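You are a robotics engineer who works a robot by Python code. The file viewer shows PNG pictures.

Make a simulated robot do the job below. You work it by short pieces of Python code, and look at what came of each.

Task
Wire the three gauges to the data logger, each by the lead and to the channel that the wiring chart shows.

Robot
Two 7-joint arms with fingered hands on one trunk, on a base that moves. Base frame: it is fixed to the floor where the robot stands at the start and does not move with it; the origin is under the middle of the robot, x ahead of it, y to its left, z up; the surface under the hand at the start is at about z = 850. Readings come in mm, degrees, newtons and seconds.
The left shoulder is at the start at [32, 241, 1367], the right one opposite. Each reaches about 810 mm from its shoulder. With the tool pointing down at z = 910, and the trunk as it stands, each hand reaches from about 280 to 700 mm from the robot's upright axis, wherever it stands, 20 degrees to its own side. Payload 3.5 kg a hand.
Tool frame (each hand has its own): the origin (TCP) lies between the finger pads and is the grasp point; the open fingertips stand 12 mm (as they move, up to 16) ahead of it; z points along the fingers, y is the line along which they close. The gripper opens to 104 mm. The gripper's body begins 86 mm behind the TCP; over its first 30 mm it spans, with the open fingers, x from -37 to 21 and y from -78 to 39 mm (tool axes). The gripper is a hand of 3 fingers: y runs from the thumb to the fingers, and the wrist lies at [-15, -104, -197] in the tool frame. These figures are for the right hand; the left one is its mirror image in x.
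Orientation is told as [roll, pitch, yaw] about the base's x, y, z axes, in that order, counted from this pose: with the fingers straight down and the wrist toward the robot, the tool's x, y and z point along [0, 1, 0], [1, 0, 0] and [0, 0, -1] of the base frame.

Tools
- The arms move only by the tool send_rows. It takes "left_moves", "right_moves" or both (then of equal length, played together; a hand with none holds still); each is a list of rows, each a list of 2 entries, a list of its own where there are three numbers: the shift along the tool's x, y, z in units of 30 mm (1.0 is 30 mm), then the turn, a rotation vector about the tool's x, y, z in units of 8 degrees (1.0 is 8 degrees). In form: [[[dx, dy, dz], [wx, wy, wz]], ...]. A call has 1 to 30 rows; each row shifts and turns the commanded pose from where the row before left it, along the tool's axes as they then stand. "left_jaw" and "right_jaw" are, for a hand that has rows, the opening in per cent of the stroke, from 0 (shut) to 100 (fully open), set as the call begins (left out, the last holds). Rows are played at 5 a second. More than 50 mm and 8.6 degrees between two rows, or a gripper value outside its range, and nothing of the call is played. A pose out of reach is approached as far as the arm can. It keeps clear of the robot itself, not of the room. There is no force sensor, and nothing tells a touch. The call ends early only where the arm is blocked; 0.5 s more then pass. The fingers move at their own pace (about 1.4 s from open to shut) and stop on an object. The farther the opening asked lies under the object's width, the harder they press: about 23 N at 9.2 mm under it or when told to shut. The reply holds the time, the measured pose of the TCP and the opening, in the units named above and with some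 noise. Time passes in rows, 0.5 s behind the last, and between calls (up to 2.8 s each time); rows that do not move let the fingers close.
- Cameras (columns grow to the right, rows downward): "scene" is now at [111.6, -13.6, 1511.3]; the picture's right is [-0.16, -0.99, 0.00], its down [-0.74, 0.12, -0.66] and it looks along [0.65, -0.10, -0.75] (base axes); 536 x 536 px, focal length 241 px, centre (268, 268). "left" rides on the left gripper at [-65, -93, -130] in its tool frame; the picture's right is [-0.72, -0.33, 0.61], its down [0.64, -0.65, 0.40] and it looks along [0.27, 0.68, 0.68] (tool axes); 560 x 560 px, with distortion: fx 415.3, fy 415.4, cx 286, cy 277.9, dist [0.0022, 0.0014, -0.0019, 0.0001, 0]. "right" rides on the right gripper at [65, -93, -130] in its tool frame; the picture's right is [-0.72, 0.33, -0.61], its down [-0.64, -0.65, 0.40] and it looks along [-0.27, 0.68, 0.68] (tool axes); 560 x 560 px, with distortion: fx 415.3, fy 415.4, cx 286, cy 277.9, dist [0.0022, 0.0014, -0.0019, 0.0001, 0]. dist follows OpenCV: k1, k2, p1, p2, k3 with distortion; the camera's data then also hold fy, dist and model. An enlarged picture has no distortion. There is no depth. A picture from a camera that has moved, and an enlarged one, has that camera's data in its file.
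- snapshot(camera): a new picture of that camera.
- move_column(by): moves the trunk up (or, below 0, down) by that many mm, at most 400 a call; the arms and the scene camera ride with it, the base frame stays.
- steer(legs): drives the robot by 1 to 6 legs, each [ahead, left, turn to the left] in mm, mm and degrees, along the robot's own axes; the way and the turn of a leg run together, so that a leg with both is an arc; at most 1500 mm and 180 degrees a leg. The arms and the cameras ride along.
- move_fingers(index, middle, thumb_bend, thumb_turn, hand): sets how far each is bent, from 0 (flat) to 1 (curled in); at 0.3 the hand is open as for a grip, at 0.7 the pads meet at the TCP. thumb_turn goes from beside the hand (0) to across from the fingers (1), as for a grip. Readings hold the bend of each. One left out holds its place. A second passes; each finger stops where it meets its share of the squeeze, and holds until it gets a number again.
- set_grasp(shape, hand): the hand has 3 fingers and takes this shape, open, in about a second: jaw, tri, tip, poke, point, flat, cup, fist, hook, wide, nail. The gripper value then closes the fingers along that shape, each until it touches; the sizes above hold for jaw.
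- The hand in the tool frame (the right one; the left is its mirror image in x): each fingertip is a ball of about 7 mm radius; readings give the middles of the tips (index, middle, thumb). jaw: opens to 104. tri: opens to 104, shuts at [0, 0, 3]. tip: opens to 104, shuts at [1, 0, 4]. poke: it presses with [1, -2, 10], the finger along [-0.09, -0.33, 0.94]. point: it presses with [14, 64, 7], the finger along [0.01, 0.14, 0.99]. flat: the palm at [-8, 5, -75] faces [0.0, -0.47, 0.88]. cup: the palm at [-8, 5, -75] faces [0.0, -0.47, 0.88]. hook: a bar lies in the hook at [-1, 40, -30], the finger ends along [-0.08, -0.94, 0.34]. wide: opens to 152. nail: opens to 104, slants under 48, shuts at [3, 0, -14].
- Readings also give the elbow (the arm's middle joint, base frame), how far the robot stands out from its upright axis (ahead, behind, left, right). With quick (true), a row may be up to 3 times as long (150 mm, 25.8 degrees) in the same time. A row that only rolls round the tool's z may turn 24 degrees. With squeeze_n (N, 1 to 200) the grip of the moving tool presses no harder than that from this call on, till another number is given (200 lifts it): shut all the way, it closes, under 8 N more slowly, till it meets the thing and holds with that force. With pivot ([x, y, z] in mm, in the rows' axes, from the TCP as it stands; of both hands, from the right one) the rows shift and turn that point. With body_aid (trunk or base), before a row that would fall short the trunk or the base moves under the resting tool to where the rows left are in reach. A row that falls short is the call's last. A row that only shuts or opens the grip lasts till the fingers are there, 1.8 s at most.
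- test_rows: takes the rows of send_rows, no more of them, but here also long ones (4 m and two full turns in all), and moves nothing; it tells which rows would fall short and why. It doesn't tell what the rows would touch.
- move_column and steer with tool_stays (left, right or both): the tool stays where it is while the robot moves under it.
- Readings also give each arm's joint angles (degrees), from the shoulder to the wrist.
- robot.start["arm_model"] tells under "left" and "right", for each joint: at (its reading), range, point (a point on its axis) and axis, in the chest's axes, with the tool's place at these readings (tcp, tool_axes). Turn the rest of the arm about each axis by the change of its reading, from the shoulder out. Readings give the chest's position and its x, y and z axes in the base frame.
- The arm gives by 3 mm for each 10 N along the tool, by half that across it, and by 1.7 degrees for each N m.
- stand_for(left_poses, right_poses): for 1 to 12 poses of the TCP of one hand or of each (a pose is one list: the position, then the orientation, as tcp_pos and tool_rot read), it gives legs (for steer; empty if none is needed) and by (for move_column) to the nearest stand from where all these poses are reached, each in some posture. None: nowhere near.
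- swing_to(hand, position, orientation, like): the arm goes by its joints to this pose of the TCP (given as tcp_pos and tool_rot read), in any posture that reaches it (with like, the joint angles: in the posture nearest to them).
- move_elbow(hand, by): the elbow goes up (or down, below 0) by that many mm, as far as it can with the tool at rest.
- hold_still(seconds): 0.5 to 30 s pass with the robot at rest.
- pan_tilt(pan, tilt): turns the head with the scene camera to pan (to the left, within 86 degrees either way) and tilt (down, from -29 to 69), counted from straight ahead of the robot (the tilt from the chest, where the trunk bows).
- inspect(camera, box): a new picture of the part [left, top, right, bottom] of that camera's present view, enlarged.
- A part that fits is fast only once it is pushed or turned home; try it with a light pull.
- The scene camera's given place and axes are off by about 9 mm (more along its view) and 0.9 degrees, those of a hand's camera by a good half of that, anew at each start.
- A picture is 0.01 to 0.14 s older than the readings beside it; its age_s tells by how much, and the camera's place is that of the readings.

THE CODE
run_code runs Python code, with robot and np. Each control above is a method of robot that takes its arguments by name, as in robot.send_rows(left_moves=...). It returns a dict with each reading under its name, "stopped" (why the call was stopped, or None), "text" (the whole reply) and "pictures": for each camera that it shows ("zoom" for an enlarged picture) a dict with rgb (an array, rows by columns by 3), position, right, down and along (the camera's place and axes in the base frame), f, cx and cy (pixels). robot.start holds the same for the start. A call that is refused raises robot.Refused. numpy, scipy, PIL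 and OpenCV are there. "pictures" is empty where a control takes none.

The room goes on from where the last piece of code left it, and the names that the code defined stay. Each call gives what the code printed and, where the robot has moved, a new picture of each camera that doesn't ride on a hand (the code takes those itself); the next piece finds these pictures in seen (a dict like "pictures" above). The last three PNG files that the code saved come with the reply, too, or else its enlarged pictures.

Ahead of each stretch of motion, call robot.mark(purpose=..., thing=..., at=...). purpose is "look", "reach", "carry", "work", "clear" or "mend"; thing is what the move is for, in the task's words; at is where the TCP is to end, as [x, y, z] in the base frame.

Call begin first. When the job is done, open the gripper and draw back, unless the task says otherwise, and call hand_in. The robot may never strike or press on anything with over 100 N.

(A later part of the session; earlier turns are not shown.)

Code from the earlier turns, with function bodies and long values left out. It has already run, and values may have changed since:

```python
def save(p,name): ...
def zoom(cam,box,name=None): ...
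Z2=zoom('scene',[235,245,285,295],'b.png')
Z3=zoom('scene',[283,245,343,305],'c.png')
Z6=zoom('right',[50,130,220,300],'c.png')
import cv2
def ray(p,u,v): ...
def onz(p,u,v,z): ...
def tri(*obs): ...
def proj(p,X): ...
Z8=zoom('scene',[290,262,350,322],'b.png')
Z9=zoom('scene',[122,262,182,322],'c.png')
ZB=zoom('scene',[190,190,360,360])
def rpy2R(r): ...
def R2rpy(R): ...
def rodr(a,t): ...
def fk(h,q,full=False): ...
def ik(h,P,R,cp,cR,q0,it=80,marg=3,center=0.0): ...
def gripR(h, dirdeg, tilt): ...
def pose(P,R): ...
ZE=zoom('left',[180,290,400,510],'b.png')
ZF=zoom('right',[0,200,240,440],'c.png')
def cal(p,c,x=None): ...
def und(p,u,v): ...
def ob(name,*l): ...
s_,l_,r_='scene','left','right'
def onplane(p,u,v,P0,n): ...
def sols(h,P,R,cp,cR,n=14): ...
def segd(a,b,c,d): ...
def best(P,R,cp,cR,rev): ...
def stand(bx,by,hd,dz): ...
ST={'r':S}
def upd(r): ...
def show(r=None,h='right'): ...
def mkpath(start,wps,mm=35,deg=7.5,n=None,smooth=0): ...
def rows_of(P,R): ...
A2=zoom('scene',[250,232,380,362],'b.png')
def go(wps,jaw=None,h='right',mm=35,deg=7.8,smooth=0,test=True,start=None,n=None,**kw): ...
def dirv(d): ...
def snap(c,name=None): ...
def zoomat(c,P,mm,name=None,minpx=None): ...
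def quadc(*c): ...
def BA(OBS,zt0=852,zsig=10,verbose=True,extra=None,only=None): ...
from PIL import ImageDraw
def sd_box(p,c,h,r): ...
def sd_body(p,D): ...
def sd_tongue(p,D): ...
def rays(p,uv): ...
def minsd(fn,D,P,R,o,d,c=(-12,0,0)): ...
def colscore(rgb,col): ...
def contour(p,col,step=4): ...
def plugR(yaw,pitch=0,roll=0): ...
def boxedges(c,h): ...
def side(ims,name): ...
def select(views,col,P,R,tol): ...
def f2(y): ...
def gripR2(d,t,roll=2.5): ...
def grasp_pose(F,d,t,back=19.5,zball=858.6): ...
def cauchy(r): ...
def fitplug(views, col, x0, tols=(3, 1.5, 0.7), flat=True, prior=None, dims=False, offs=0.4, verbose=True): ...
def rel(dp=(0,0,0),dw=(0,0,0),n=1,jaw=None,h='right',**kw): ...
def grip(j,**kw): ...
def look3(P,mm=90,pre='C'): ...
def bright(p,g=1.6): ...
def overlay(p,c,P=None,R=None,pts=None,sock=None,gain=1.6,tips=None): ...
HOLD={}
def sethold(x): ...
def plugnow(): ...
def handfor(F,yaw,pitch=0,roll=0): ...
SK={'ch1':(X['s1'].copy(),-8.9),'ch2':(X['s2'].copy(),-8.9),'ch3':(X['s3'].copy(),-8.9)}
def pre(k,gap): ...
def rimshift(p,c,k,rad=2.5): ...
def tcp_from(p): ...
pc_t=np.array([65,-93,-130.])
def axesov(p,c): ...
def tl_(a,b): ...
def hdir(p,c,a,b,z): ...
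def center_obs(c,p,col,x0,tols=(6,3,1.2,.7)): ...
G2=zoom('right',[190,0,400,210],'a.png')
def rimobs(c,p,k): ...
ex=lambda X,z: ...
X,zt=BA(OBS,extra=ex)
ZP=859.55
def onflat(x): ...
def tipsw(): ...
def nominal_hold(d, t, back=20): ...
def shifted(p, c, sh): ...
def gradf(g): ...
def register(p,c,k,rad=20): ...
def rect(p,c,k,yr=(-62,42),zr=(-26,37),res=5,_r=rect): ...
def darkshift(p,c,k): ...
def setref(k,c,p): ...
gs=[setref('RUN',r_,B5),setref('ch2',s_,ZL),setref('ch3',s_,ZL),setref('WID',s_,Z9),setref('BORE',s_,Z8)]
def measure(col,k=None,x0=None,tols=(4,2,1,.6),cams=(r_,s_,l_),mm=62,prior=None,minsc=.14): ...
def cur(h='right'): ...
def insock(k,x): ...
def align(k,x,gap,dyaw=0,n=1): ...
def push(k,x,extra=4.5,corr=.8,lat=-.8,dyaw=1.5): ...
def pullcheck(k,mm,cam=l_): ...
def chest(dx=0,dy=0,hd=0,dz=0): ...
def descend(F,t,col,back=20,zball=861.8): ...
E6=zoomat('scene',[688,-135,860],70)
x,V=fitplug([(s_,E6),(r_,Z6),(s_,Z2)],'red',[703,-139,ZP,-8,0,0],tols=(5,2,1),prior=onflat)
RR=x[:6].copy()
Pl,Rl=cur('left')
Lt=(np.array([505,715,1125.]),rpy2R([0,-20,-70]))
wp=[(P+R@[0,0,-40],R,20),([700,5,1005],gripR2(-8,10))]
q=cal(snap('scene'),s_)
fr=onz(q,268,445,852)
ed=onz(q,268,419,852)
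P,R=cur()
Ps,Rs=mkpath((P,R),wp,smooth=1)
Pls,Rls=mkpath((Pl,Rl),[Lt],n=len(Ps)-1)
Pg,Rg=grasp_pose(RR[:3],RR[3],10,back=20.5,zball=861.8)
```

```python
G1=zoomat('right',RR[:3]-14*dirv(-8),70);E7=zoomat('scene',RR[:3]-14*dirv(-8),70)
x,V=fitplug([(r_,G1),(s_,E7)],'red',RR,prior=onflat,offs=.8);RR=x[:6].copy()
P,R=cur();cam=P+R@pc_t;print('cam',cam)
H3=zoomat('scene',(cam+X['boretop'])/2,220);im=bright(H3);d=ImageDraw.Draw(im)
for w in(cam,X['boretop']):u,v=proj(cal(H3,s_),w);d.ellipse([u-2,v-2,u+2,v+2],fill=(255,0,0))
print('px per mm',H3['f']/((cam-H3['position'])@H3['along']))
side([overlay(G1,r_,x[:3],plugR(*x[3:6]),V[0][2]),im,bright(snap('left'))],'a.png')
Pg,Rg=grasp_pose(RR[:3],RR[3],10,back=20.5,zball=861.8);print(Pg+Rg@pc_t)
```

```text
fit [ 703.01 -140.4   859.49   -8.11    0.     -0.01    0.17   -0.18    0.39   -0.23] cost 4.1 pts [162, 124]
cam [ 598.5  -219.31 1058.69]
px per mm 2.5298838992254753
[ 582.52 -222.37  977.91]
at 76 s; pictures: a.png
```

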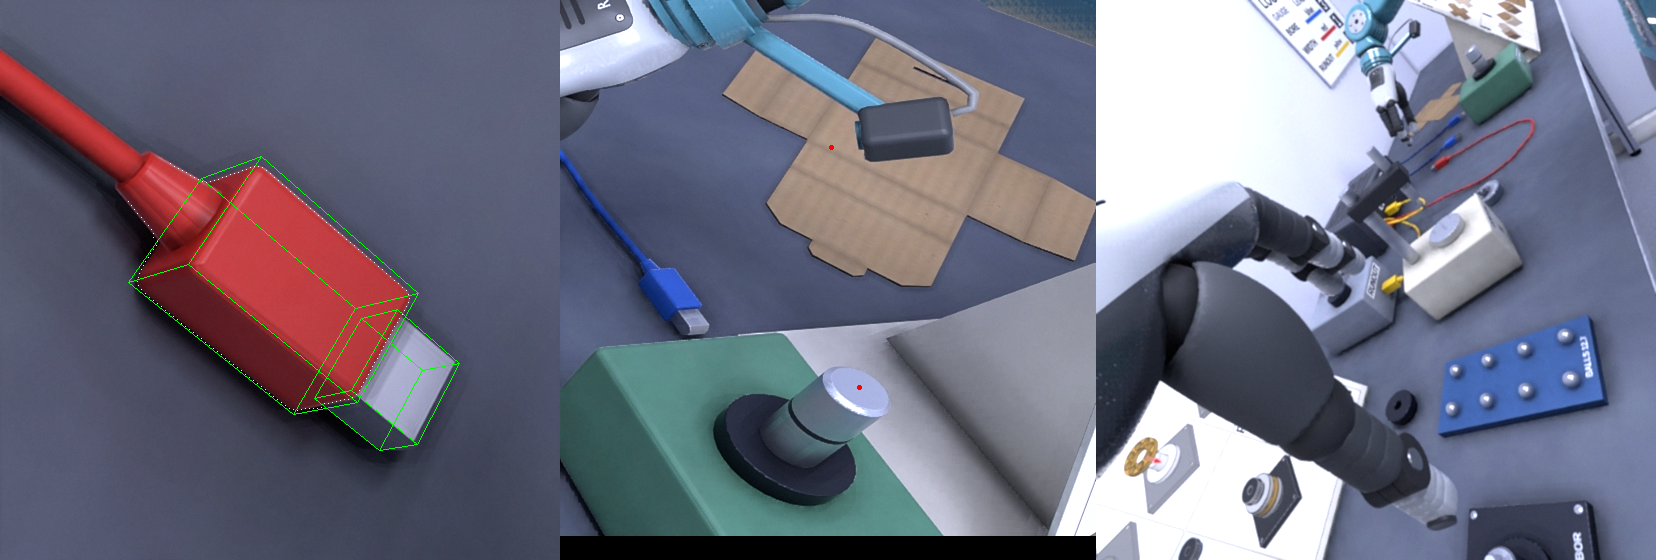

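```python
x=descend(RR,10,'red',back=20.5,zball=861.8);show()
```

```text
4 rows; pos err [-0.12 -0.94 -0.45] rot err [-0.22  0.11  0.11]
fit [ 704.09 -141.34  859.51   -8.35    0.01   -0.     -0.      0.  ] cost 1.6 pts [93]
tips in plug frame [[-21.23  23.94   1.66]
 [-21.41 -24.78   1.2 ]] tcp [ 682.01 -138.93  864.79] [681.9, -138.1, 865.0] [[-0.3, 24.6, 4.7], [-8.6, -3.4, -47.7], [-0.1, -24.1, 3.2]]
time 77.0
stopped None
right_tcp_pos [681.9, -138.1, 865.0]
right_tool_rot [-9.9, -2.3, 82.0]
right_gripper_width 34.2
right_fingertips [[-0.3, 24.6, 4.7], [-8.6, -3.4, -47.7], [-0.1, -24.1, 3.2]]
right_bend [0.57, 0.93, 0.59, 1.0]
right_joint angles [70.3, 66.4, -88.4, 76.2, -50.5, 51.9, 82.0]
right_elbow [392.7, -267.0, 1173.8]
robot x, y, heading [198.5, 233.8, 0.4]
chest position [235.5, 236.9, 1237.5]
at 77 s; pictures: scene, a.png
```

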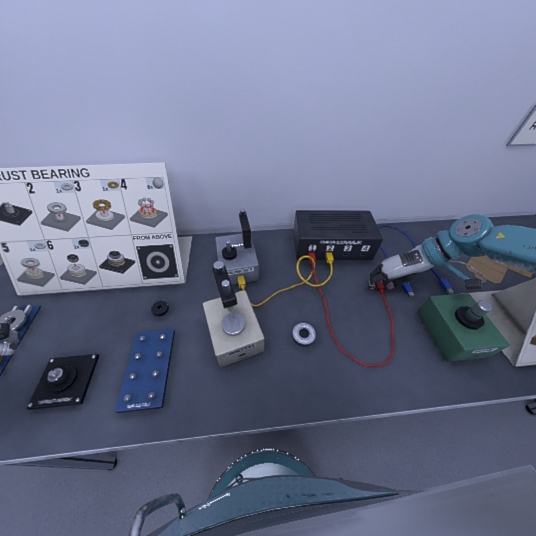

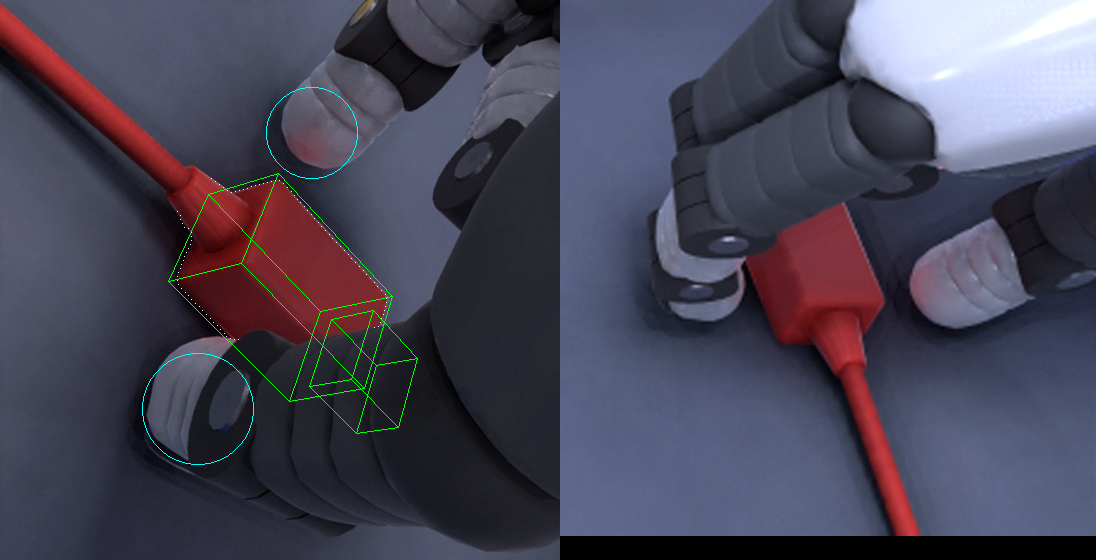

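```python
grip(0)
P,R=cur();HOLD['p']=R.T@(x[:3]-P)+[0,-1,-1];HOLD['R']=R.T@plugR(*x[3:6])
Pe,Re=handfor(pre('WID',12),11.5);print(Pe,R2rpy(Re))
robot.mark(purpose='carry',thing="red lead's plug to the WIDTH gauge",at=handfor(SK['WID'][0],11.5)[0].tolist())
wp=[(P+[0,0,22],R,11),([660,-115,930],R,30),([570,-30,940],gripR2(-3,10)),([500,90,925],gripR2(5,10)),(Pe+[-6,-45,8],Re,30),(Pe,Re,20)]
go(wp,start=(P,R),smooth=2,deg=8.3);show()
x,V=measure('red','WID',minsc=.17)
```

```text
w 9.7 [[1.3, 12.0, 4.5], [-8.0, -3.2, -53.4], [0.9, -11.7, 2.6]] [0.65, 0.97, 0.66, 1.0] [682.9, -137.1, 863.6] None
[503.07 236.75 887.3 ] [ -9.89  -2.24 101.77]
18 rows; pos err [-0.47  0.13  2.34] rot err [0.36 0.04 0.06]
time 82.9
stopped None
right_tcp_pos [502.3, 237.1, 889.3]
right_tool_rot [-10.0, -2.6, 101.8]
right_gripper_width 9.6
right_fingertips [[1.3, 12.0, 4.5], [-8.2, -1.8, -59.0], [1.2, -11.9, 3.3]]
right_bend [0.65, 1.0, 0.66, 1.0]
right_joint angles [65.1, 36.1, -90.6, 125.3, -121.5, 48.4, 165.0]
right_elbow [482.5, -157.5, 1100.0]
robot x, y, heading [198.5, 233.8, 0.4]
chest position [235.4, 236.8, 1237.2]
right reg 0.33 [0.85 0.12]
scene reg 0.22 [0.32 0.73]
left reg 0 [0. 0.]
fit [524.04 242.99 884.18  13.22   1.2    1.4   -0.03   0.02  -0.04   0.01  -0.4   -0.09] cost 6.8 pts [71, 5, 103]
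tip in socket frame [-11.89   3.52  -0.65] face [-23.68   3.17  -0.4 ] dyaw,pitch,roll 1.72 [1.2 1.4]
at 83 s; pictures: scene, a.png, b.png
```

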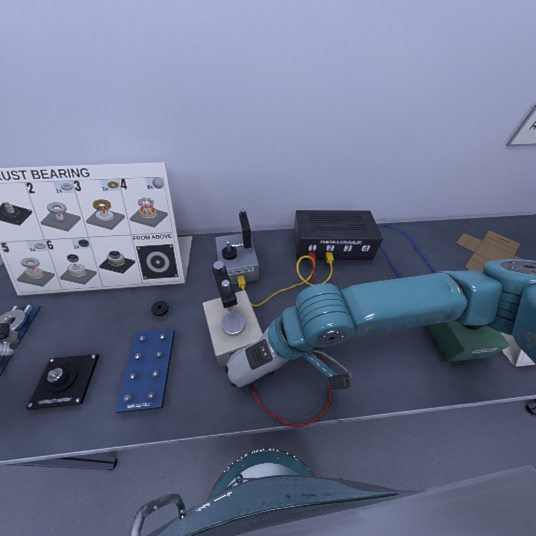

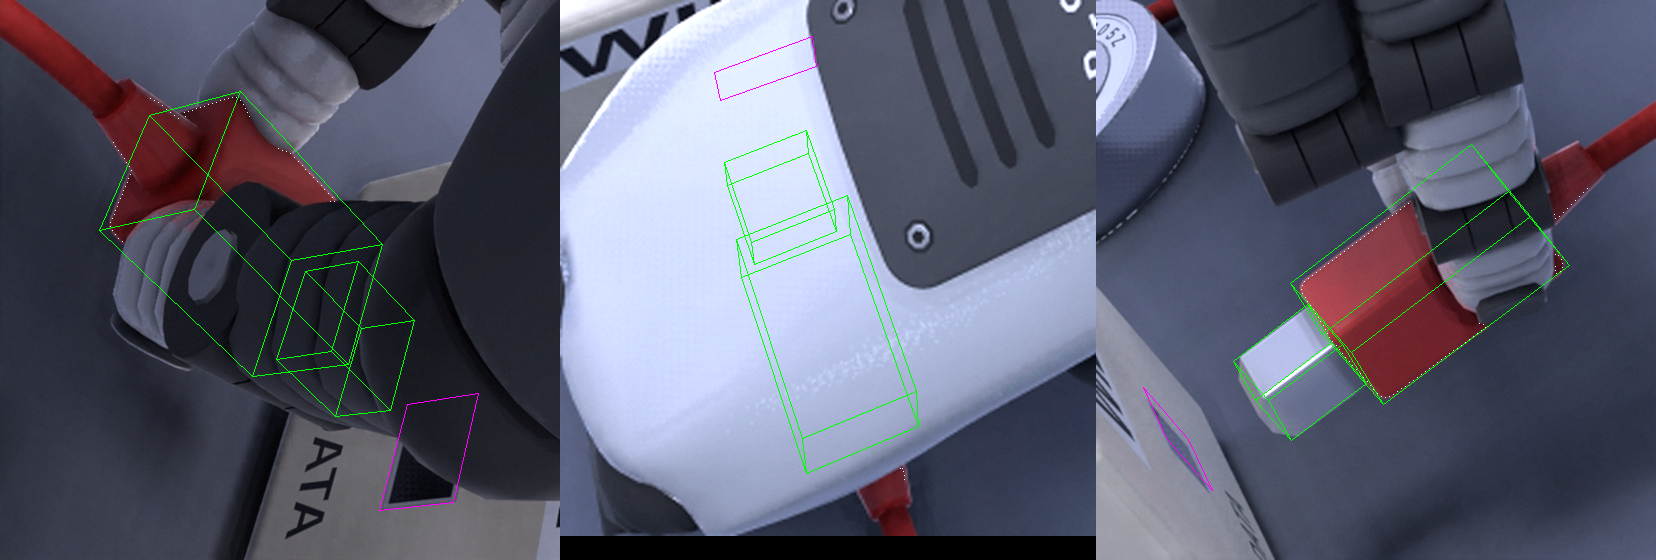

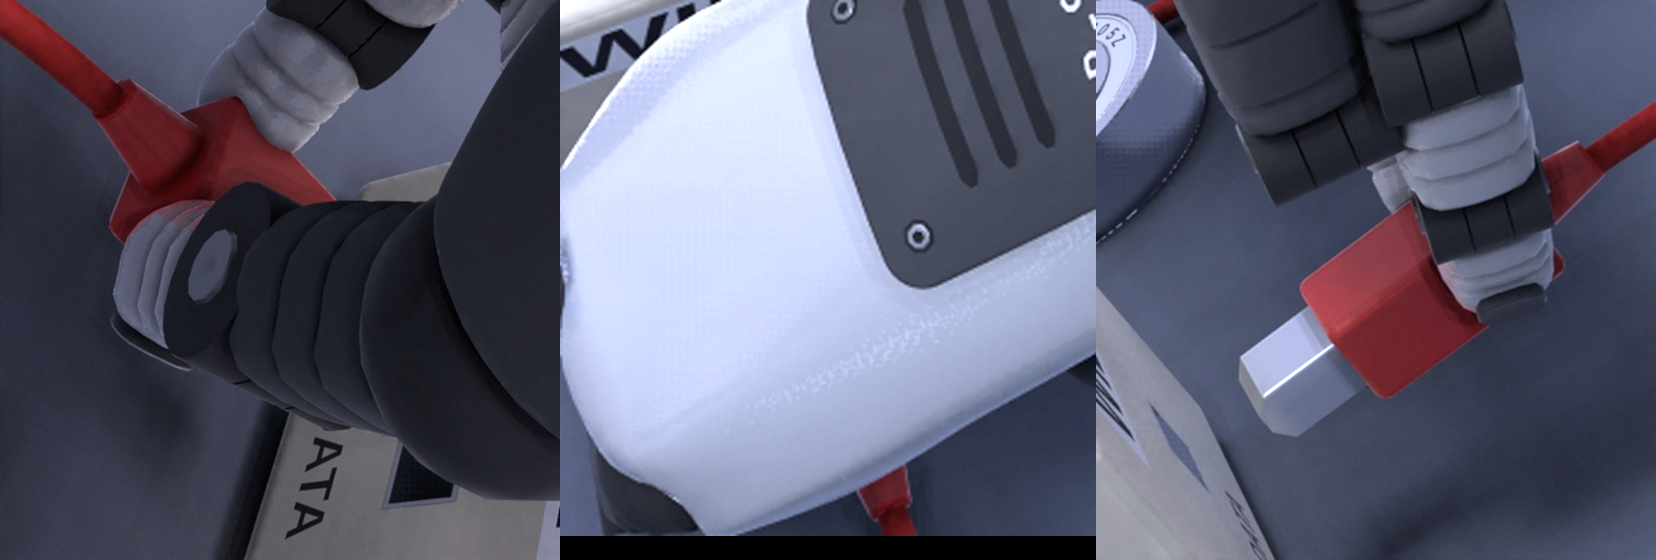

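```python
TEX=dict(zip(('RUN','ch2','ch3','WID','BORE'),gs))
def register(p,c,k,radmm=3.5):
    q=cal(p,c);S0,d=SK[k];Rs=plugR(d);N=p['rgb'].shape[0];T=TEX[k]
    pl=np.array([[42,37],[-62,37],[-62,-26],[42,-26.]]);src=np.c_[(42-pl[:,0])*5,(37-pl[:,1])*5]
    dst=np.array([proj(q,S0+Rs@[0,y,z])-.5 for y,z in pl]);H=cv2.getPerspectiveTransform(src.astype(np.float32),dst.astype(np.float32))
    T2=T.copy()
    if k in('RUN','WID','BORE'):T2[:,int((42+45)*5):]=np.nan;T2[:int(3.5*5)]=np.nan
    big=cv2.warpPerspective(T2.astype(np.float32),np.array([[3,0,1],[0,3,1],[0,0,1.]])@H,(3*N,3*N),borderValue=np.nan);W=cv2.resize(big,(N,N),interpolation=cv2.INTER_AREA)
    def gr(g):
        m=np.isfinite(g);g=np.log(np.where(m,g,np.nanmean(g))+20);g=cv2.GaussianBlur(g,(0,0),1.2)
        gx,gy=cv2.Sobel(g,cv2.CV_32F,1,0),cv2.Sobel(g,cv2.CV_32F,0,1);n=np.hypot(gx,gy)+.15;m=cv2.erode(m.astype(np.uint8),np.ones((7,7)))
        return np.dstack([gx/n*m,gy/n*m]).astype(np.float32)
    B=gr(W);A=gr(p['rgb'].astype(np.float32).mean(2));k_=p['f']/((S0-q['position'])@q['along']);rad=int(radmm*k_)
    Bc=B[rad:-rad,rad:-rad];cc=cv2.matchTemplate(A,Bc,cv2.TM_CCORR)/(Bc**2).sum();i,j=np.unravel_index(cc.argmax(),cc.shape);s=cc[i,j]
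    if not(0<i<2*rad and 0<j<2*rad):return 0,np.zeros(2)
    di=i-rad+.5*(cc[i-1,j]-cc[i+1,j])/(cc[i-1,j]-2*s+cc[i+1,j]);dj=j-rad+.5*(cc[i,j-1]-cc[i,j+1])/(cc[i,j-1]-2*s+cc[i,j+1])
    return float(s),np.array([dj,di])/k_
zt_=917.5
print([round(hdir(*a,zt_)[0],1) for a in[(Z9,s_,(113,405),(433,313)),(A2,s_,(121,497),(265,450)),(Z9,s_,(183,398),(379,341)),(A2,s_,(50,332),(172,295))]],
      [round(hdir(*a,zt_)[0]+90,1) for a in[(Z9,s_,(102,120),(113,405)),(ZE,l_,(264,71),(405,256)),(A2,s_,(50,332),(121,497))]])
print('bore',[round(hdir(*a,zt_)[0],1) for a in[(Z8,s_,(147,370),(437,345)),(Z8,s_,(221,374),(365,362)),(Z8,s_,(75,72),(335,55))]],[round(hdir(*a,zt_)[0]+90,1) for a in[(Z8,s_,(75,72),(147,370)),(ZF,r_,(403,207),(185,455)),(G2,r_,(172,32),(405,403))]])
x,V=measure('red','WID',cams=(r_,l_),minsc=.17)
```

```text
[np.float64(11.7), np.float64(9.1), np.float64(11.8), np.float64(10.2)] [np.float64(11.8), np.float64(11.4), np.float64(12.1)]
bore [np.float64(-3.5), np.float64(-3.8), np.float64(-4.2)] [np.float64(-4.0), np.float64(-3.3), np.float64(-4.0)]
right reg 0.41 [0.94 0.15]
left reg 0.72 [0.23 1.5 ]
fit [523.42 242.11 885.01  13.38   0.92   1.22  -0.09  -0.06  -0.1    0.03] cost 7.1 pts [68, 105]
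tip in socket frame [-12.67   2.81   0.24] face [-24.47   2.42   0.43] dyaw,pitch,roll 1.88 [0.92 1.22]
at 83 s; pictures: a.png, b.png
```

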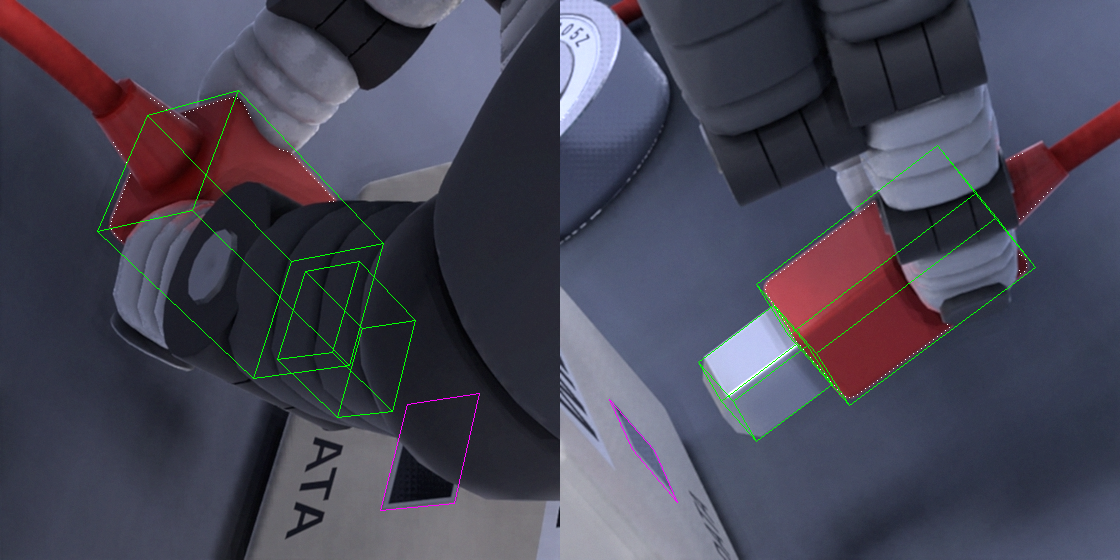

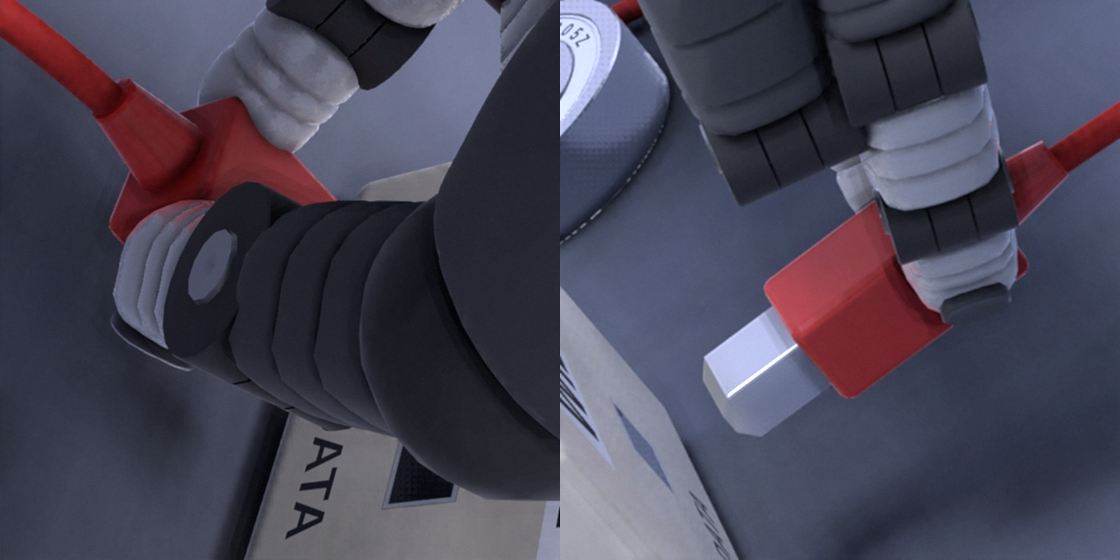

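```python
SK['WID']=(SK['WID'][0],11.7);SK['BORE']=(SK['BORE'][0],-3.7)
align('WID',x,2.4,n=2)
x,V=measure('red','WID',cams=(r_,l_),minsc=.17);print(ST['r']['right_joint angles'])
```

```text
hold [-20.32   0.63   8.29] [  -2.41 -169.08   -1.87]
moved [ 9.72 -0.75 -0.66] turned [-1.07 -1.62 -1.75] at [512.33 236.13 888.97] [-11.4, -1.2, 100.2] w 9.6 stopped None
right reg 0.25 [ 1.01 -0.33]
left reg 0.7 [-0.89  0.47]
fit [533.73 241.31 884.08  11.44  -0.26  -0.2   -0.14  -0.09  -0.16   0.03] cost 8.4 pts [72, 109]
tip in socket frame [-2.72 -0.42 -0.45] face [-14.52  -0.36  -0.5 ] dyaw,pitch,roll -0.26 [-0.26 -0.2 ]
[61.0, 35.2, -86.0, 124.6, -124.5, 52.7, 164.8]
at 84 s; pictures: scene, a.png, b.png
```

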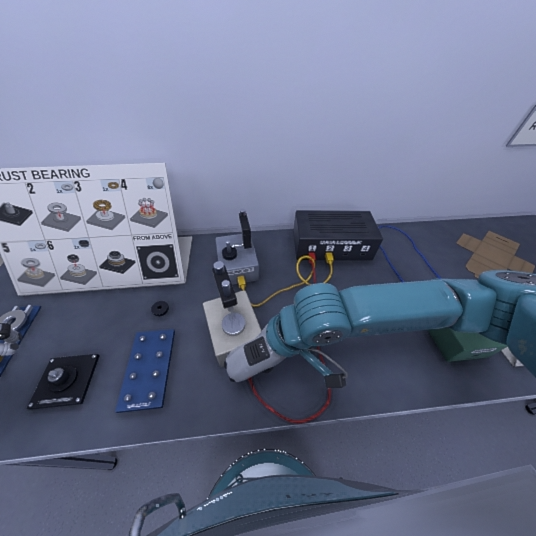

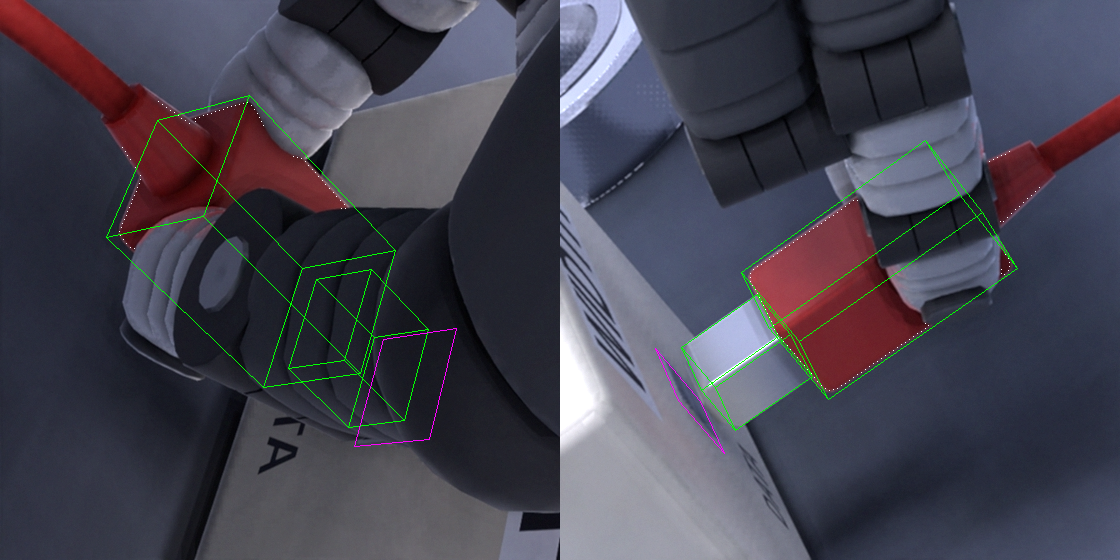

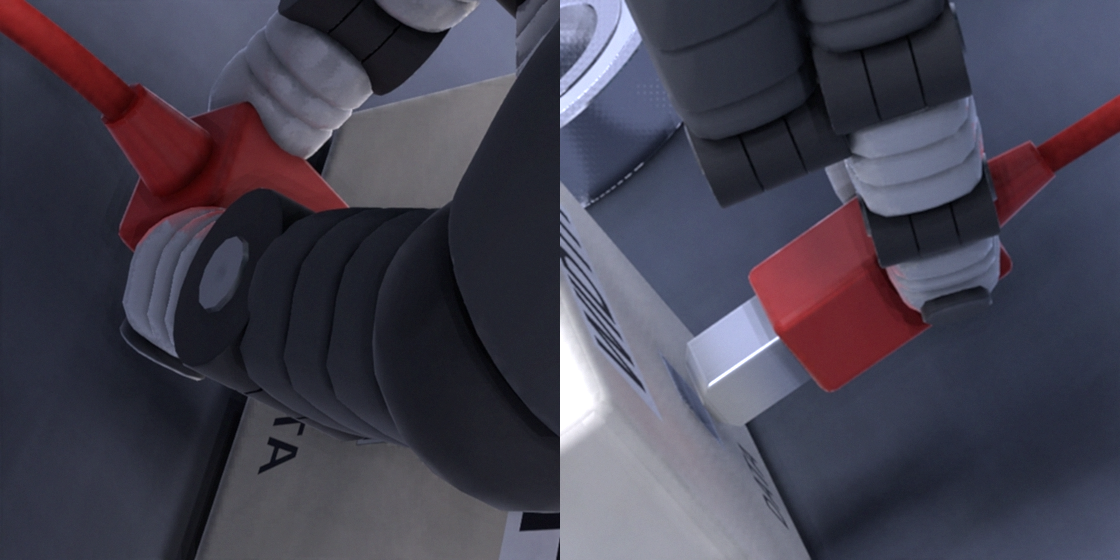

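```python
push('WID',x,extra=6,corr=.9,lat=-2.5,dyaw=3)
x,V=measure('red','WID',cams=(r_,l_),x0=np.r_[SK['WID'][0]-1.5*dirv(11.7),10.5,0,0],minsc=.17)
```

```text
hold [-20.59   1.22   9.13] [  -2.14 -168.93   -1.94]
asked [20.52 -2.13  0.4 ] moved [13.66  1.89  1.45] None [[0.9, 12.8, 4.2], [-8.2, -1.8, -59.0], [4.3, -11.2, 3.0]]
right reg 0.2 [ 0.02 -0.31]
left reg 0.57 [0.23 1.1 ]
fit [543.82 244.31 885.02   8.46   2.84   2.29  -0.17  -0.11  -0.19   0.05] cost 9.7 pts [71, 106]
tip in socket frame [ 7.74 -0.13 -0.14] face [-4.03  0.53  0.44] dyaw,pitch,roll -3.24 [2.84 2.29]
at 86 s; pictures: scene, a.png, b.png
```

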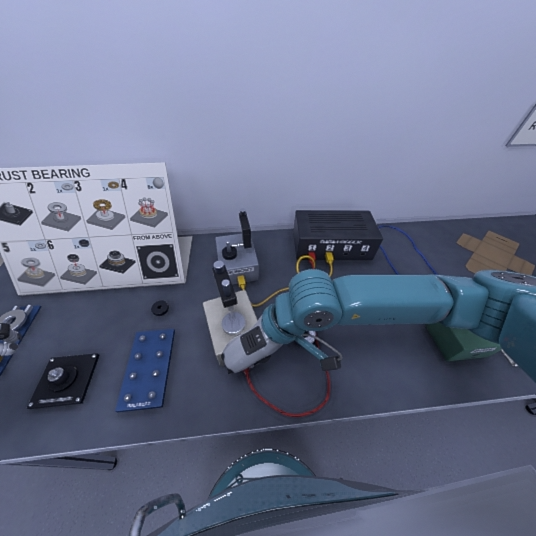

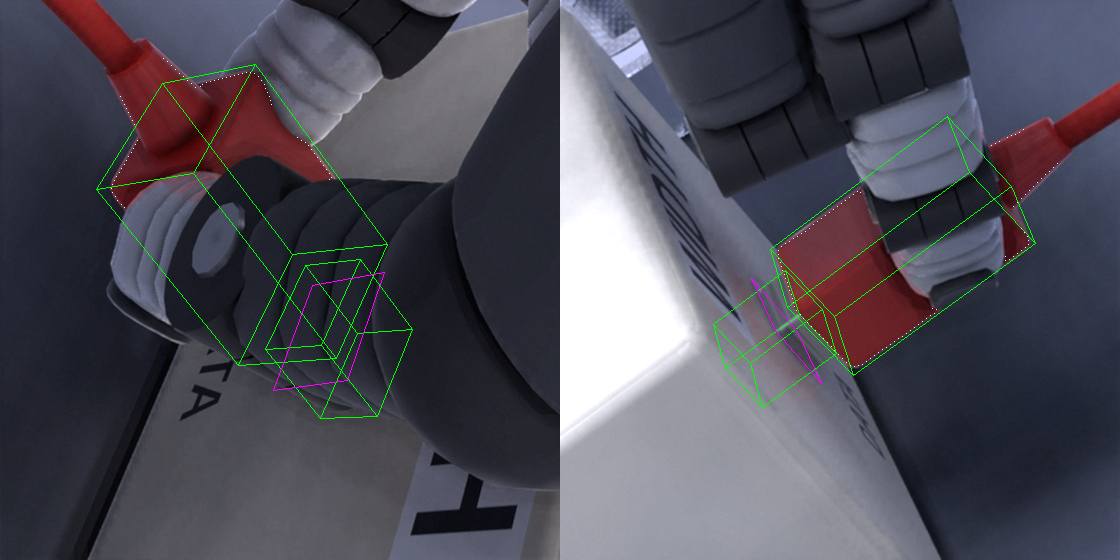

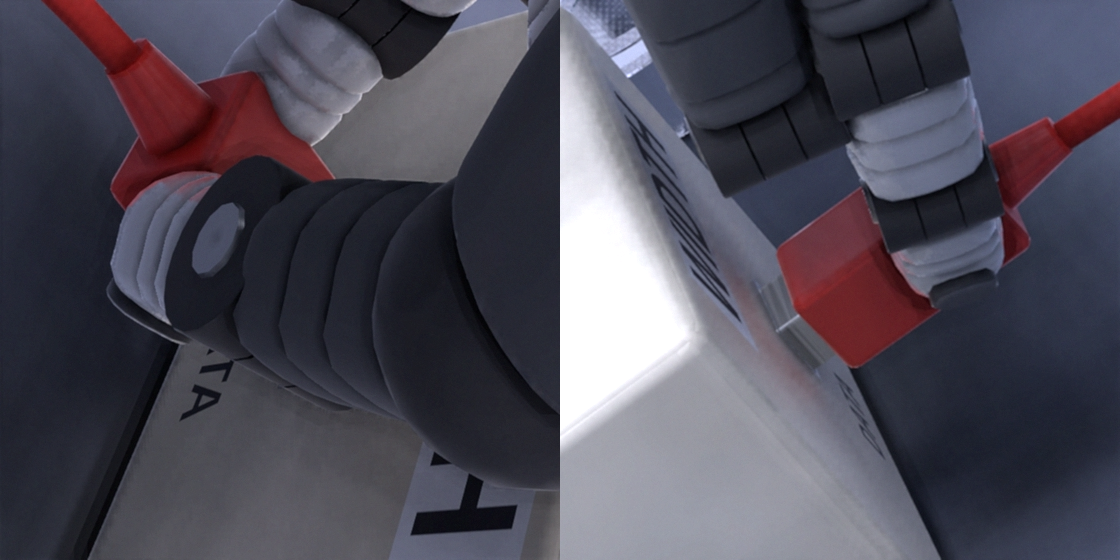

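```python
rel(3*dirv(11.7)-2.2*dirv(101.7)+[0,0,-1.4],dw=[0,0,1],n=3);print(ST['r']['right_fingertips'],ST['r']['right_joint angles'])
x,V=measure('red','WID',cams=(r_,l_),x0=np.r_[SK['WID'][0]-1.5*dirv(11.7),10.5,0,0],minsc=.17)
```

```text
moved [ 4.25 -1.   -0.95] turned [0.12 0.13 1.05] at [529.56 239.75 889.47] [-10.5, -1.6, 104.5] w 9.3 stopped None
[[0.9, 12.8, 4.2], [-8.2, -1.8, -59.0], [2.8, -12.0, 3.4]] [60.9, 33.7, -82.5, 118.9, -114.5, 53.4, 152.9]
right reg 0.13 [-0.9   0.04]
left reg 0.58 [0.43 1.31]
fit [548.   244.49 884.99  12.12   0.37   2.99  -0.43  -0.08  -0.02   0.01] cost 7.4 pts [60, 109]
tip in socket frame [11.9  -0.05  0.33] face [ 0.1  -0.14  0.41] dyaw,pitch,roll 0.42 [0.37 2.99]
at 87 s; pictures: scene, a.png, b.png
```

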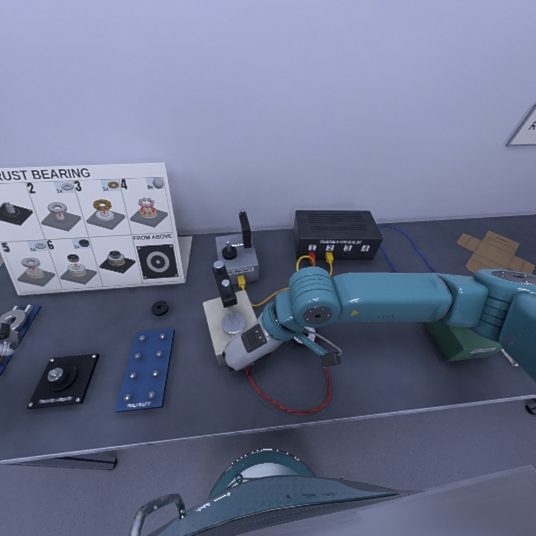

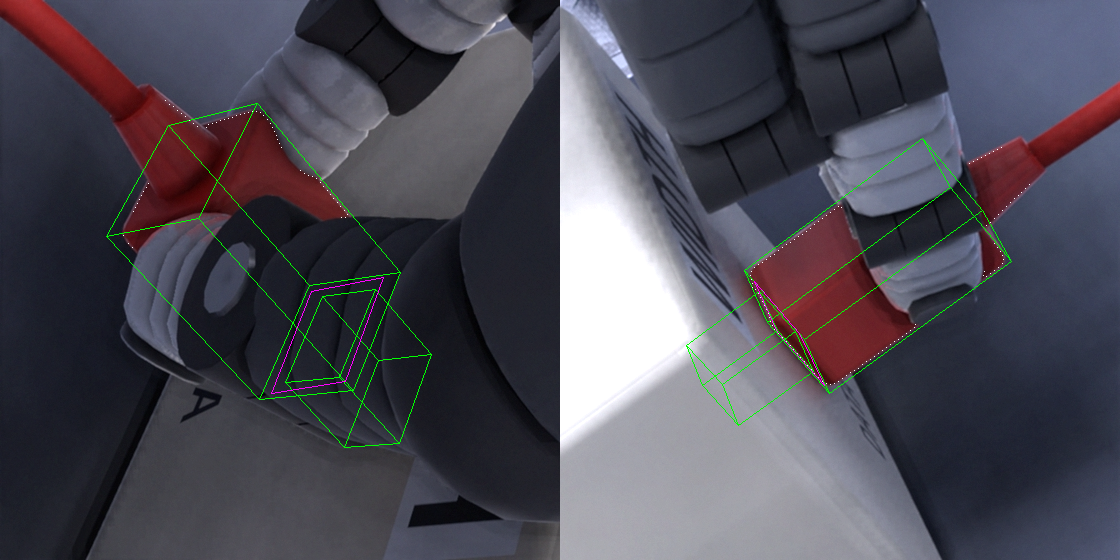

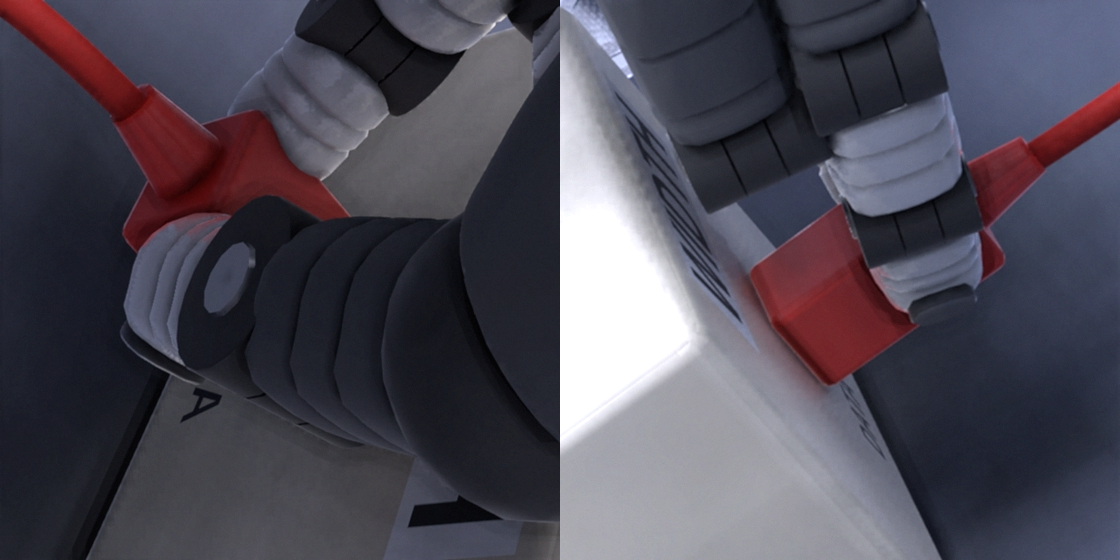

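```python
pullcheck('WID',9.8)
x,V=fitplug([(s_,Z3),(r_,Z6)],'blue',[655,-207,ZP,175,0,0],tols=(5,2,1),prior=onflat,offs=.7);BL=x[:6].copy()
x2,V2=fitplug([(s_,Z3),(r_,Z6),(s_,H3)],'blue',[649,-317,ZP,174.5,0,0],tols=(5,2,1),prior=onflat,offs=.7);BR=x2[:6].copy()
side([overlay(p,c,x[:3],plugR(*x[3:6]),uv) for c,p,uv,o,d in V[1:]]+[overlay(p,c,x2[:3],plugR(*x2[3:6]),uv) for c,p,uv,o,d in V2[1:]],'b.png')
print('bore back',onz(cal(Z8,s_),75,72,917.5),onz(cal(Z8,s_),335,55,917.5),'front',onz(cal(Z8,s_),147,370,917.5))
```

```text
moved [-2.31 -1.41 -0.86] turned [ 0.01 -0.41 -0.32] at [527.25 238.34 888.61] [-10.9, -1.5, 104.2] w 8.9 stopped None
[[0.9, 12.8, 4.2], [-8.2, -1.8, -59.0], [0.6, -12.7, 3.2]]
fit [ 654.1  -207.09  859.6   177.02    0.      0.     -0.62    0.32    0.48    0.37] cost 1.8 pts [36, 35]
fit [ 648.5  -317.02  859.56  177.39   -0.      0.     -0.58    0.28    0.38    0.25    0.14   -0.13] cost 1.6 pts [36, 38, 33]
bore back [ 603.75 -199.52  917.5 ] [ 596.62 -295.9   917.5 ] front [ 476.04 -190.61  917.5 ]
at 87 s; pictures: scene, a.png, b.png
```

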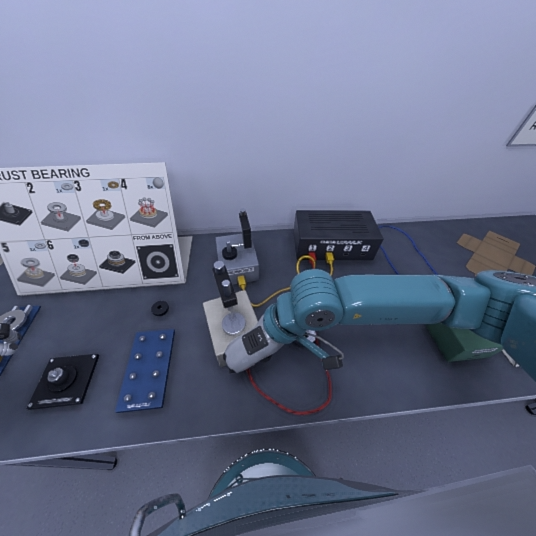

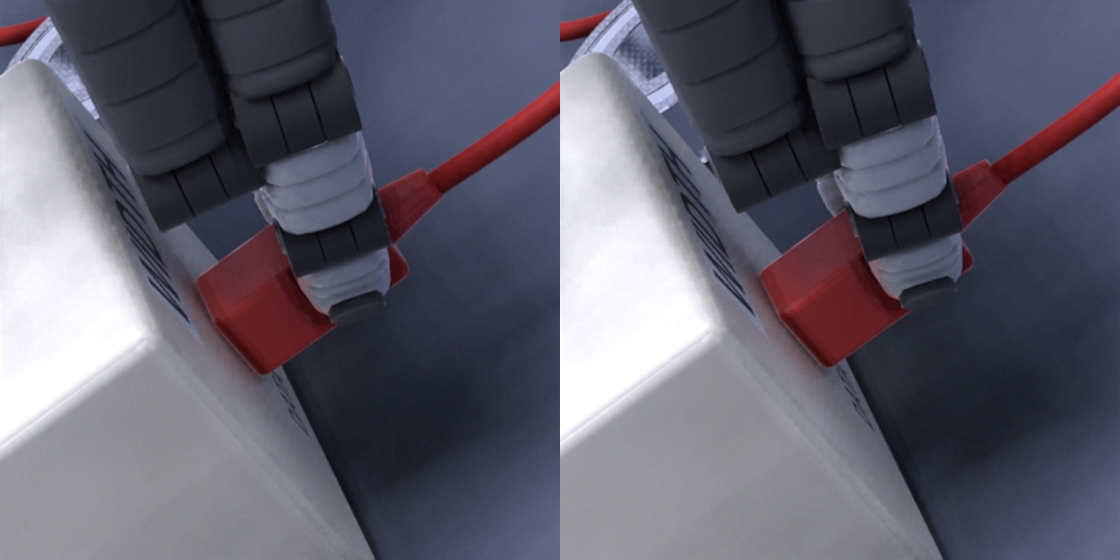

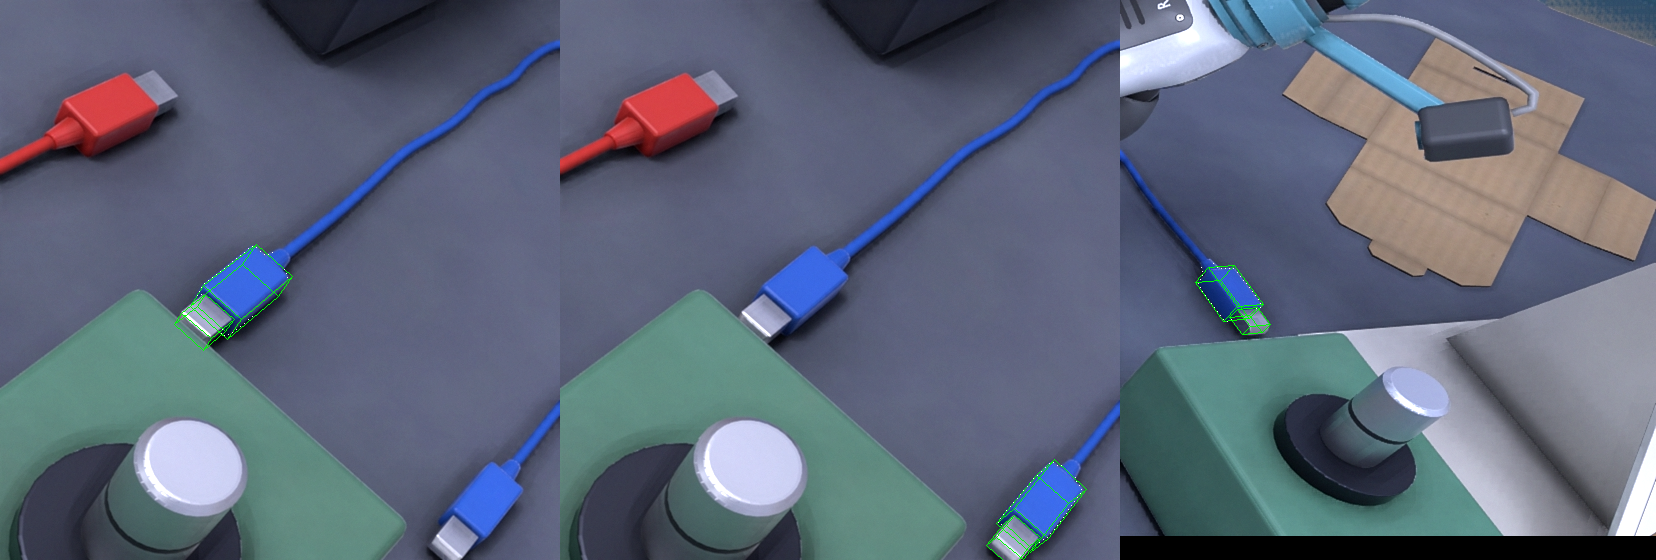

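```python
pts=[(327,226),(320,205),(313,183),(307,155),(302,130),(301,116),(308,104),(325,98),(345,99),(365,107),(380,121),(388,140),(393,160),(400,180),(409,200),(418,219)]
Q=np.array([onz(cal(ZB,s_),u,v,855) for u,v in pts]);print(np.linalg.norm(np.diff(Q,axis=0),axis=1).sum(),Q[[0,7,8,-1]])
P,R=cur()
Pg,Rg=grasp_pose(BL[:3],BL[3],14,back=20,zball=861.8)
wp=[(P+R@[0,0,-40]+[-6,0,0],R,20),([505,130,975],gripR2(0,12)),([570,-10,985],gripR2(-50,14)),([640,-130,985],gripR2(-120,14)),(Pg+[0,0,85],Rg)]
Ps,Rs=mkpath((P,R),wp+[(Pg,Rg)],deg=9,mm=40);print(len(Ps),robot.test_rows(right_moves=rows_of(Ps,Rs))['text'])
```

```text
532.6719661871623 [[ 697.38 -212.83  855.  ]
 [ 932.11 -267.45  855.  ]
 [ 925.73 -294.27  855.  ]
 [ 691.37 -322.24  855.  ]]
29 right hand would fall short: row 6, 7, 8, 9, 10, 11, 12, 13, 14, 15, 16, 17, 18, 19, 20, 21, 22, 23, 24, 25, 26, 27, 28 (row 6: joint 4 at its end (1 is at the shoulder); short by 27.0 mm and 9.0 degrees; another posture of the arm reaches the last pose; with body_aid the robot looks for a place from which the rows are in reach)
right fingertips at the last pose, as now bent (base frame): [[675.0, -223.0, 863.0], [682.0, -205.0, 926.0], [676.0, -198.0, 863.0]]
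at 87 s; pictures: scene
```

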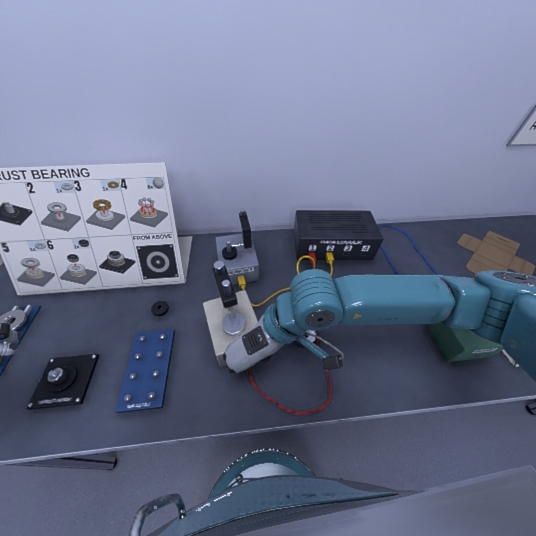

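```python
cands={
'a':[(P+R@[0,0,-35]+[-4,0,0],R,20),([520,140,940],gripR2(10,10)),([640,0,960],gripR2(-5,12)),([700,-110,975],gripR2(-80,14)),(Pg+[0,0,85],Rg)],
'b':[(P+R@[0,0,-35]+[-4,0,0],R,20),([520,140,940],gripR2(10,10)),([680,-40,965],gripR2(0,20)),([740,-130,985],gripR2(-70,28)),([700,-190,975],gripR2(-140,20)),(Pg+[0,0,85],Rg)],
'c':[(P+R@[0,0,-35]+[-4,0,0],R,20),([520,140,940],gripR2(10,10)),([660,-120,965],gripR2(0,10)),([700,-200,975],gripR2(-80,10)),(Pg+[0,0,85],Rg)]}
for k,wp in cands.items():
    Ps,Rs=mkpath((P,R),wp+[(Pg,Rg)],deg=11,mm=48);print(k,len(Ps),robot.test_rows(right_moves=rows_of(Ps,Rs))['text'])
```

```text
a 27 right hand would fall short: row 16, 17, 18, 19, 20, 21, 22, 23, 24, 25, 26 (row 16: joint 5, 7 at its end (1 is at the shoulder); short by 9.0 mm and 10.0 degrees; another posture of the arm reaches the last pose; with body_aid the robot looks for a place from which the rows are in reach)
right fingertips at the last pose, as now bent (base frame): [[675.0, -223.0, 864.0], [682.0, -206.0, 926.0], [676.0, -198.0, 863.0]]
b 29 right hand would fall short: row 17, 18, 19, 20, 21, 22, 23, 24, 25, 26, 27, 28 (row 17: joint 5, 7 at its end (1 is at the shoulder); short by 6.0 mm and 8.0 degrees; another posture of the arm reaches the last pose; with body_aid the robot looks for a place from which the rows are in reach)
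right fingertips at the last pose, as now bent (base frame): [[675.0, -223.0, 864.0], [682.0, -205.0, 926.0], [677.0, -198.0, 863.0]]
c 30 right hand would fall short: row 20, 21, 22, 23, 24, 25, 26, 27, 28, 29 (row 20: joint 5, 7 at its end (1 is at the shoulder); short by 3.0 mm and 9.0 degrees; another posture of the arm reaches the last pose; with body_aid the robot looks for a place from which the rows are in reach)
right fingertips at the last pose, as now bent (base frame): [[675.0, -223.0, 864.0], [682.0, -205.0, 926.0], [676.0, -198.0, 864.0]]
at 87 s; pictures: scene
```

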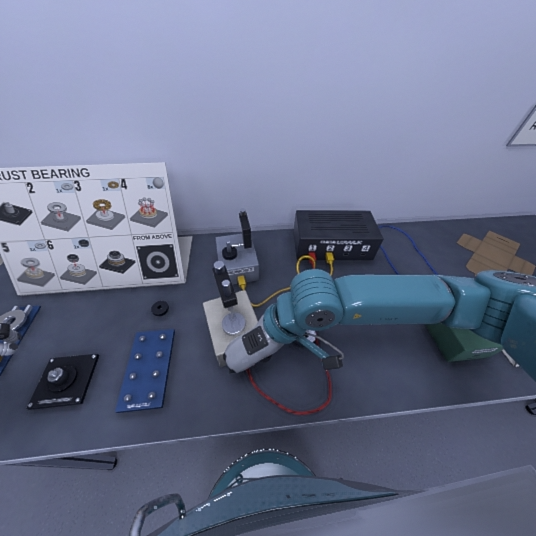

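```python
cpN=np.array(ST['r']['chest position']);cRN=np.array(ST['r']['chest axes']).T
qn=np.array(ST['r']['right_joint angles'])
def follow(q,Ps,Rs):
    for p_,r_2 in zip(Ps,Rs): q,ep,er=ik('right',p_,r_2,cpN,cRN,q,center=.03,it=40)
    return q,ep,er
wp=[(P+R@[0,0,-35]+[-4,0,0],R,20),([520,140,945],gripR2(10,10)),([620,-40,990],gripR2(0,12))]
Ps,Rs=mkpath((P,R),wp,smooth=1);print(robot.test_rows(right_moves=rows_of(Ps,Rs))['text'])
qa,ep,er=follow(qn,Ps,Rs);print(qa,ep)
Ph=Pg+[0,0,95]
b=best(Ph,Rg,cpN,cRN,True);qb=b[1];print(b,best(Pg,Rg,cpN,cRN,True))
HP=np.array([[0,0,10],[0,60,-30],[0,-40,-20],[-28,40,-80],[24,40,-80],[75,-118,-155],[65,-93,-130]])
def sweep(qa,qb,n=11):
    for s in np.linspace(0,1,n):
        p,r,pts,_=fk('right',qa+(qb-qa)*s,True);W=(p+HP@r.T)@cRN.T+cpN;pts=pts@cRN.T+cpN
        print(round(s,1),'tcp',W[0].round(),'cam',W[5].round(),'min z',W[:,2].min().round(),'max x',W[:,0].max().round(),'wrist',pts[5].round(),'elbow',pts[3].round())
sweep(qa,qb)
```

```text
every row is in reach
right fingertips at the last pose, as now bent (base frame): [[619.0, -28.0, 988.0], [615.0, -46.0, 1050.0], [619.0, -53.0, 988.0]]
[ 48.71  73.31 -45.31 112.26 -72.75  63.39 114.01] 2.13191912735945e-05
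(np.float64(9.783966255905696), array([  99.02,   49.9 , -111.1 ,   82.94,   69.56, -105.22,  121.65]), np.float64(196.6651729172509)) (np.float64(15.813971570131358), array([  81.08,   46.08, -101.33,   73.72,   60.14,  -99.19,  122.05]), np.float64(181.47270298361764))
0.0 tcp [622. -40. 980.] cam [ 514. -164. 1121.] min z 980.0 max x 631.0 wrist [ 594. -153. 1181.] elbow [ 347. -285. 1171.]
0.1 tcp [ 662.   21. 1019.] cam [ 530. -123. 1111.] min z 1019.0 max x 672.0 wrist [ 607. -147. 1170.] elbow [ 361. -280. 1168.]
0.2 tcp [ 712.   51. 1062.] cam [ 550.  -83. 1116.] min z 1061.0 max x 722.0 wrist [ 620. -139. 1161.] elbow [ 375. -274. 1167.]
0.3 tcp [ 768.   49. 1093.] cam [ 579.  -49. 1130.] min z 1084.0 max x 785.0 wrist [ 633. -131. 1152.] elbow [ 389. -268. 1168.]
0.4 tcp [ 822.   21. 1099.] cam [ 617.  -26. 1147.] min z 1089.0 max x 845.0 wrist [ 646. -122. 1146.] elbow [ 404. -261. 1172.]
0.5 tcp [ 862.  -22. 1079.] cam [ 661.  -15. 1158.] min z 1075.0 max x 886.0 wrist [ 658. -114. 1141.] elbow [ 418. -254. 1177.]
0.6 tcp [ 877.  -73. 1039.] cam [ 707.  -16. 1159.] min z 1039.0 max x 899.0 wrist [ 670. -107. 1138.] elbow [ 432. -246. 1185.]
0.7 tcp [ 862. -122.  992.] cam [ 747.  -27. 1148.] min z 992.0 max x 879.0 wrist [ 681. -101. 1137.] elbow [ 444. -239. 1195.]
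0.8 tcp [ 816. -164.  953.] cam [ 777.  -44. 1129.] min z 953.0 max x 828.0 wrist [ 693.  -98. 1139.] elbow [ 456. -231. 1207.]
0.9 tcp [ 749. -194.  937.] cam [ 792.  -67. 1107.] min z 937.0 max x 792.0 wrist [ 703.  -96. 1143.] elbow [ 466. -223. 1221.]
1.0 tcp [ 672. -208.  951.] cam [ 791.  -90. 1087.] min z 951.0 max x 791.0 wrist [ 714.  -97. 1151.] elbow [ 475. -215. 1236.]
at 87 s; pictures: scene
```

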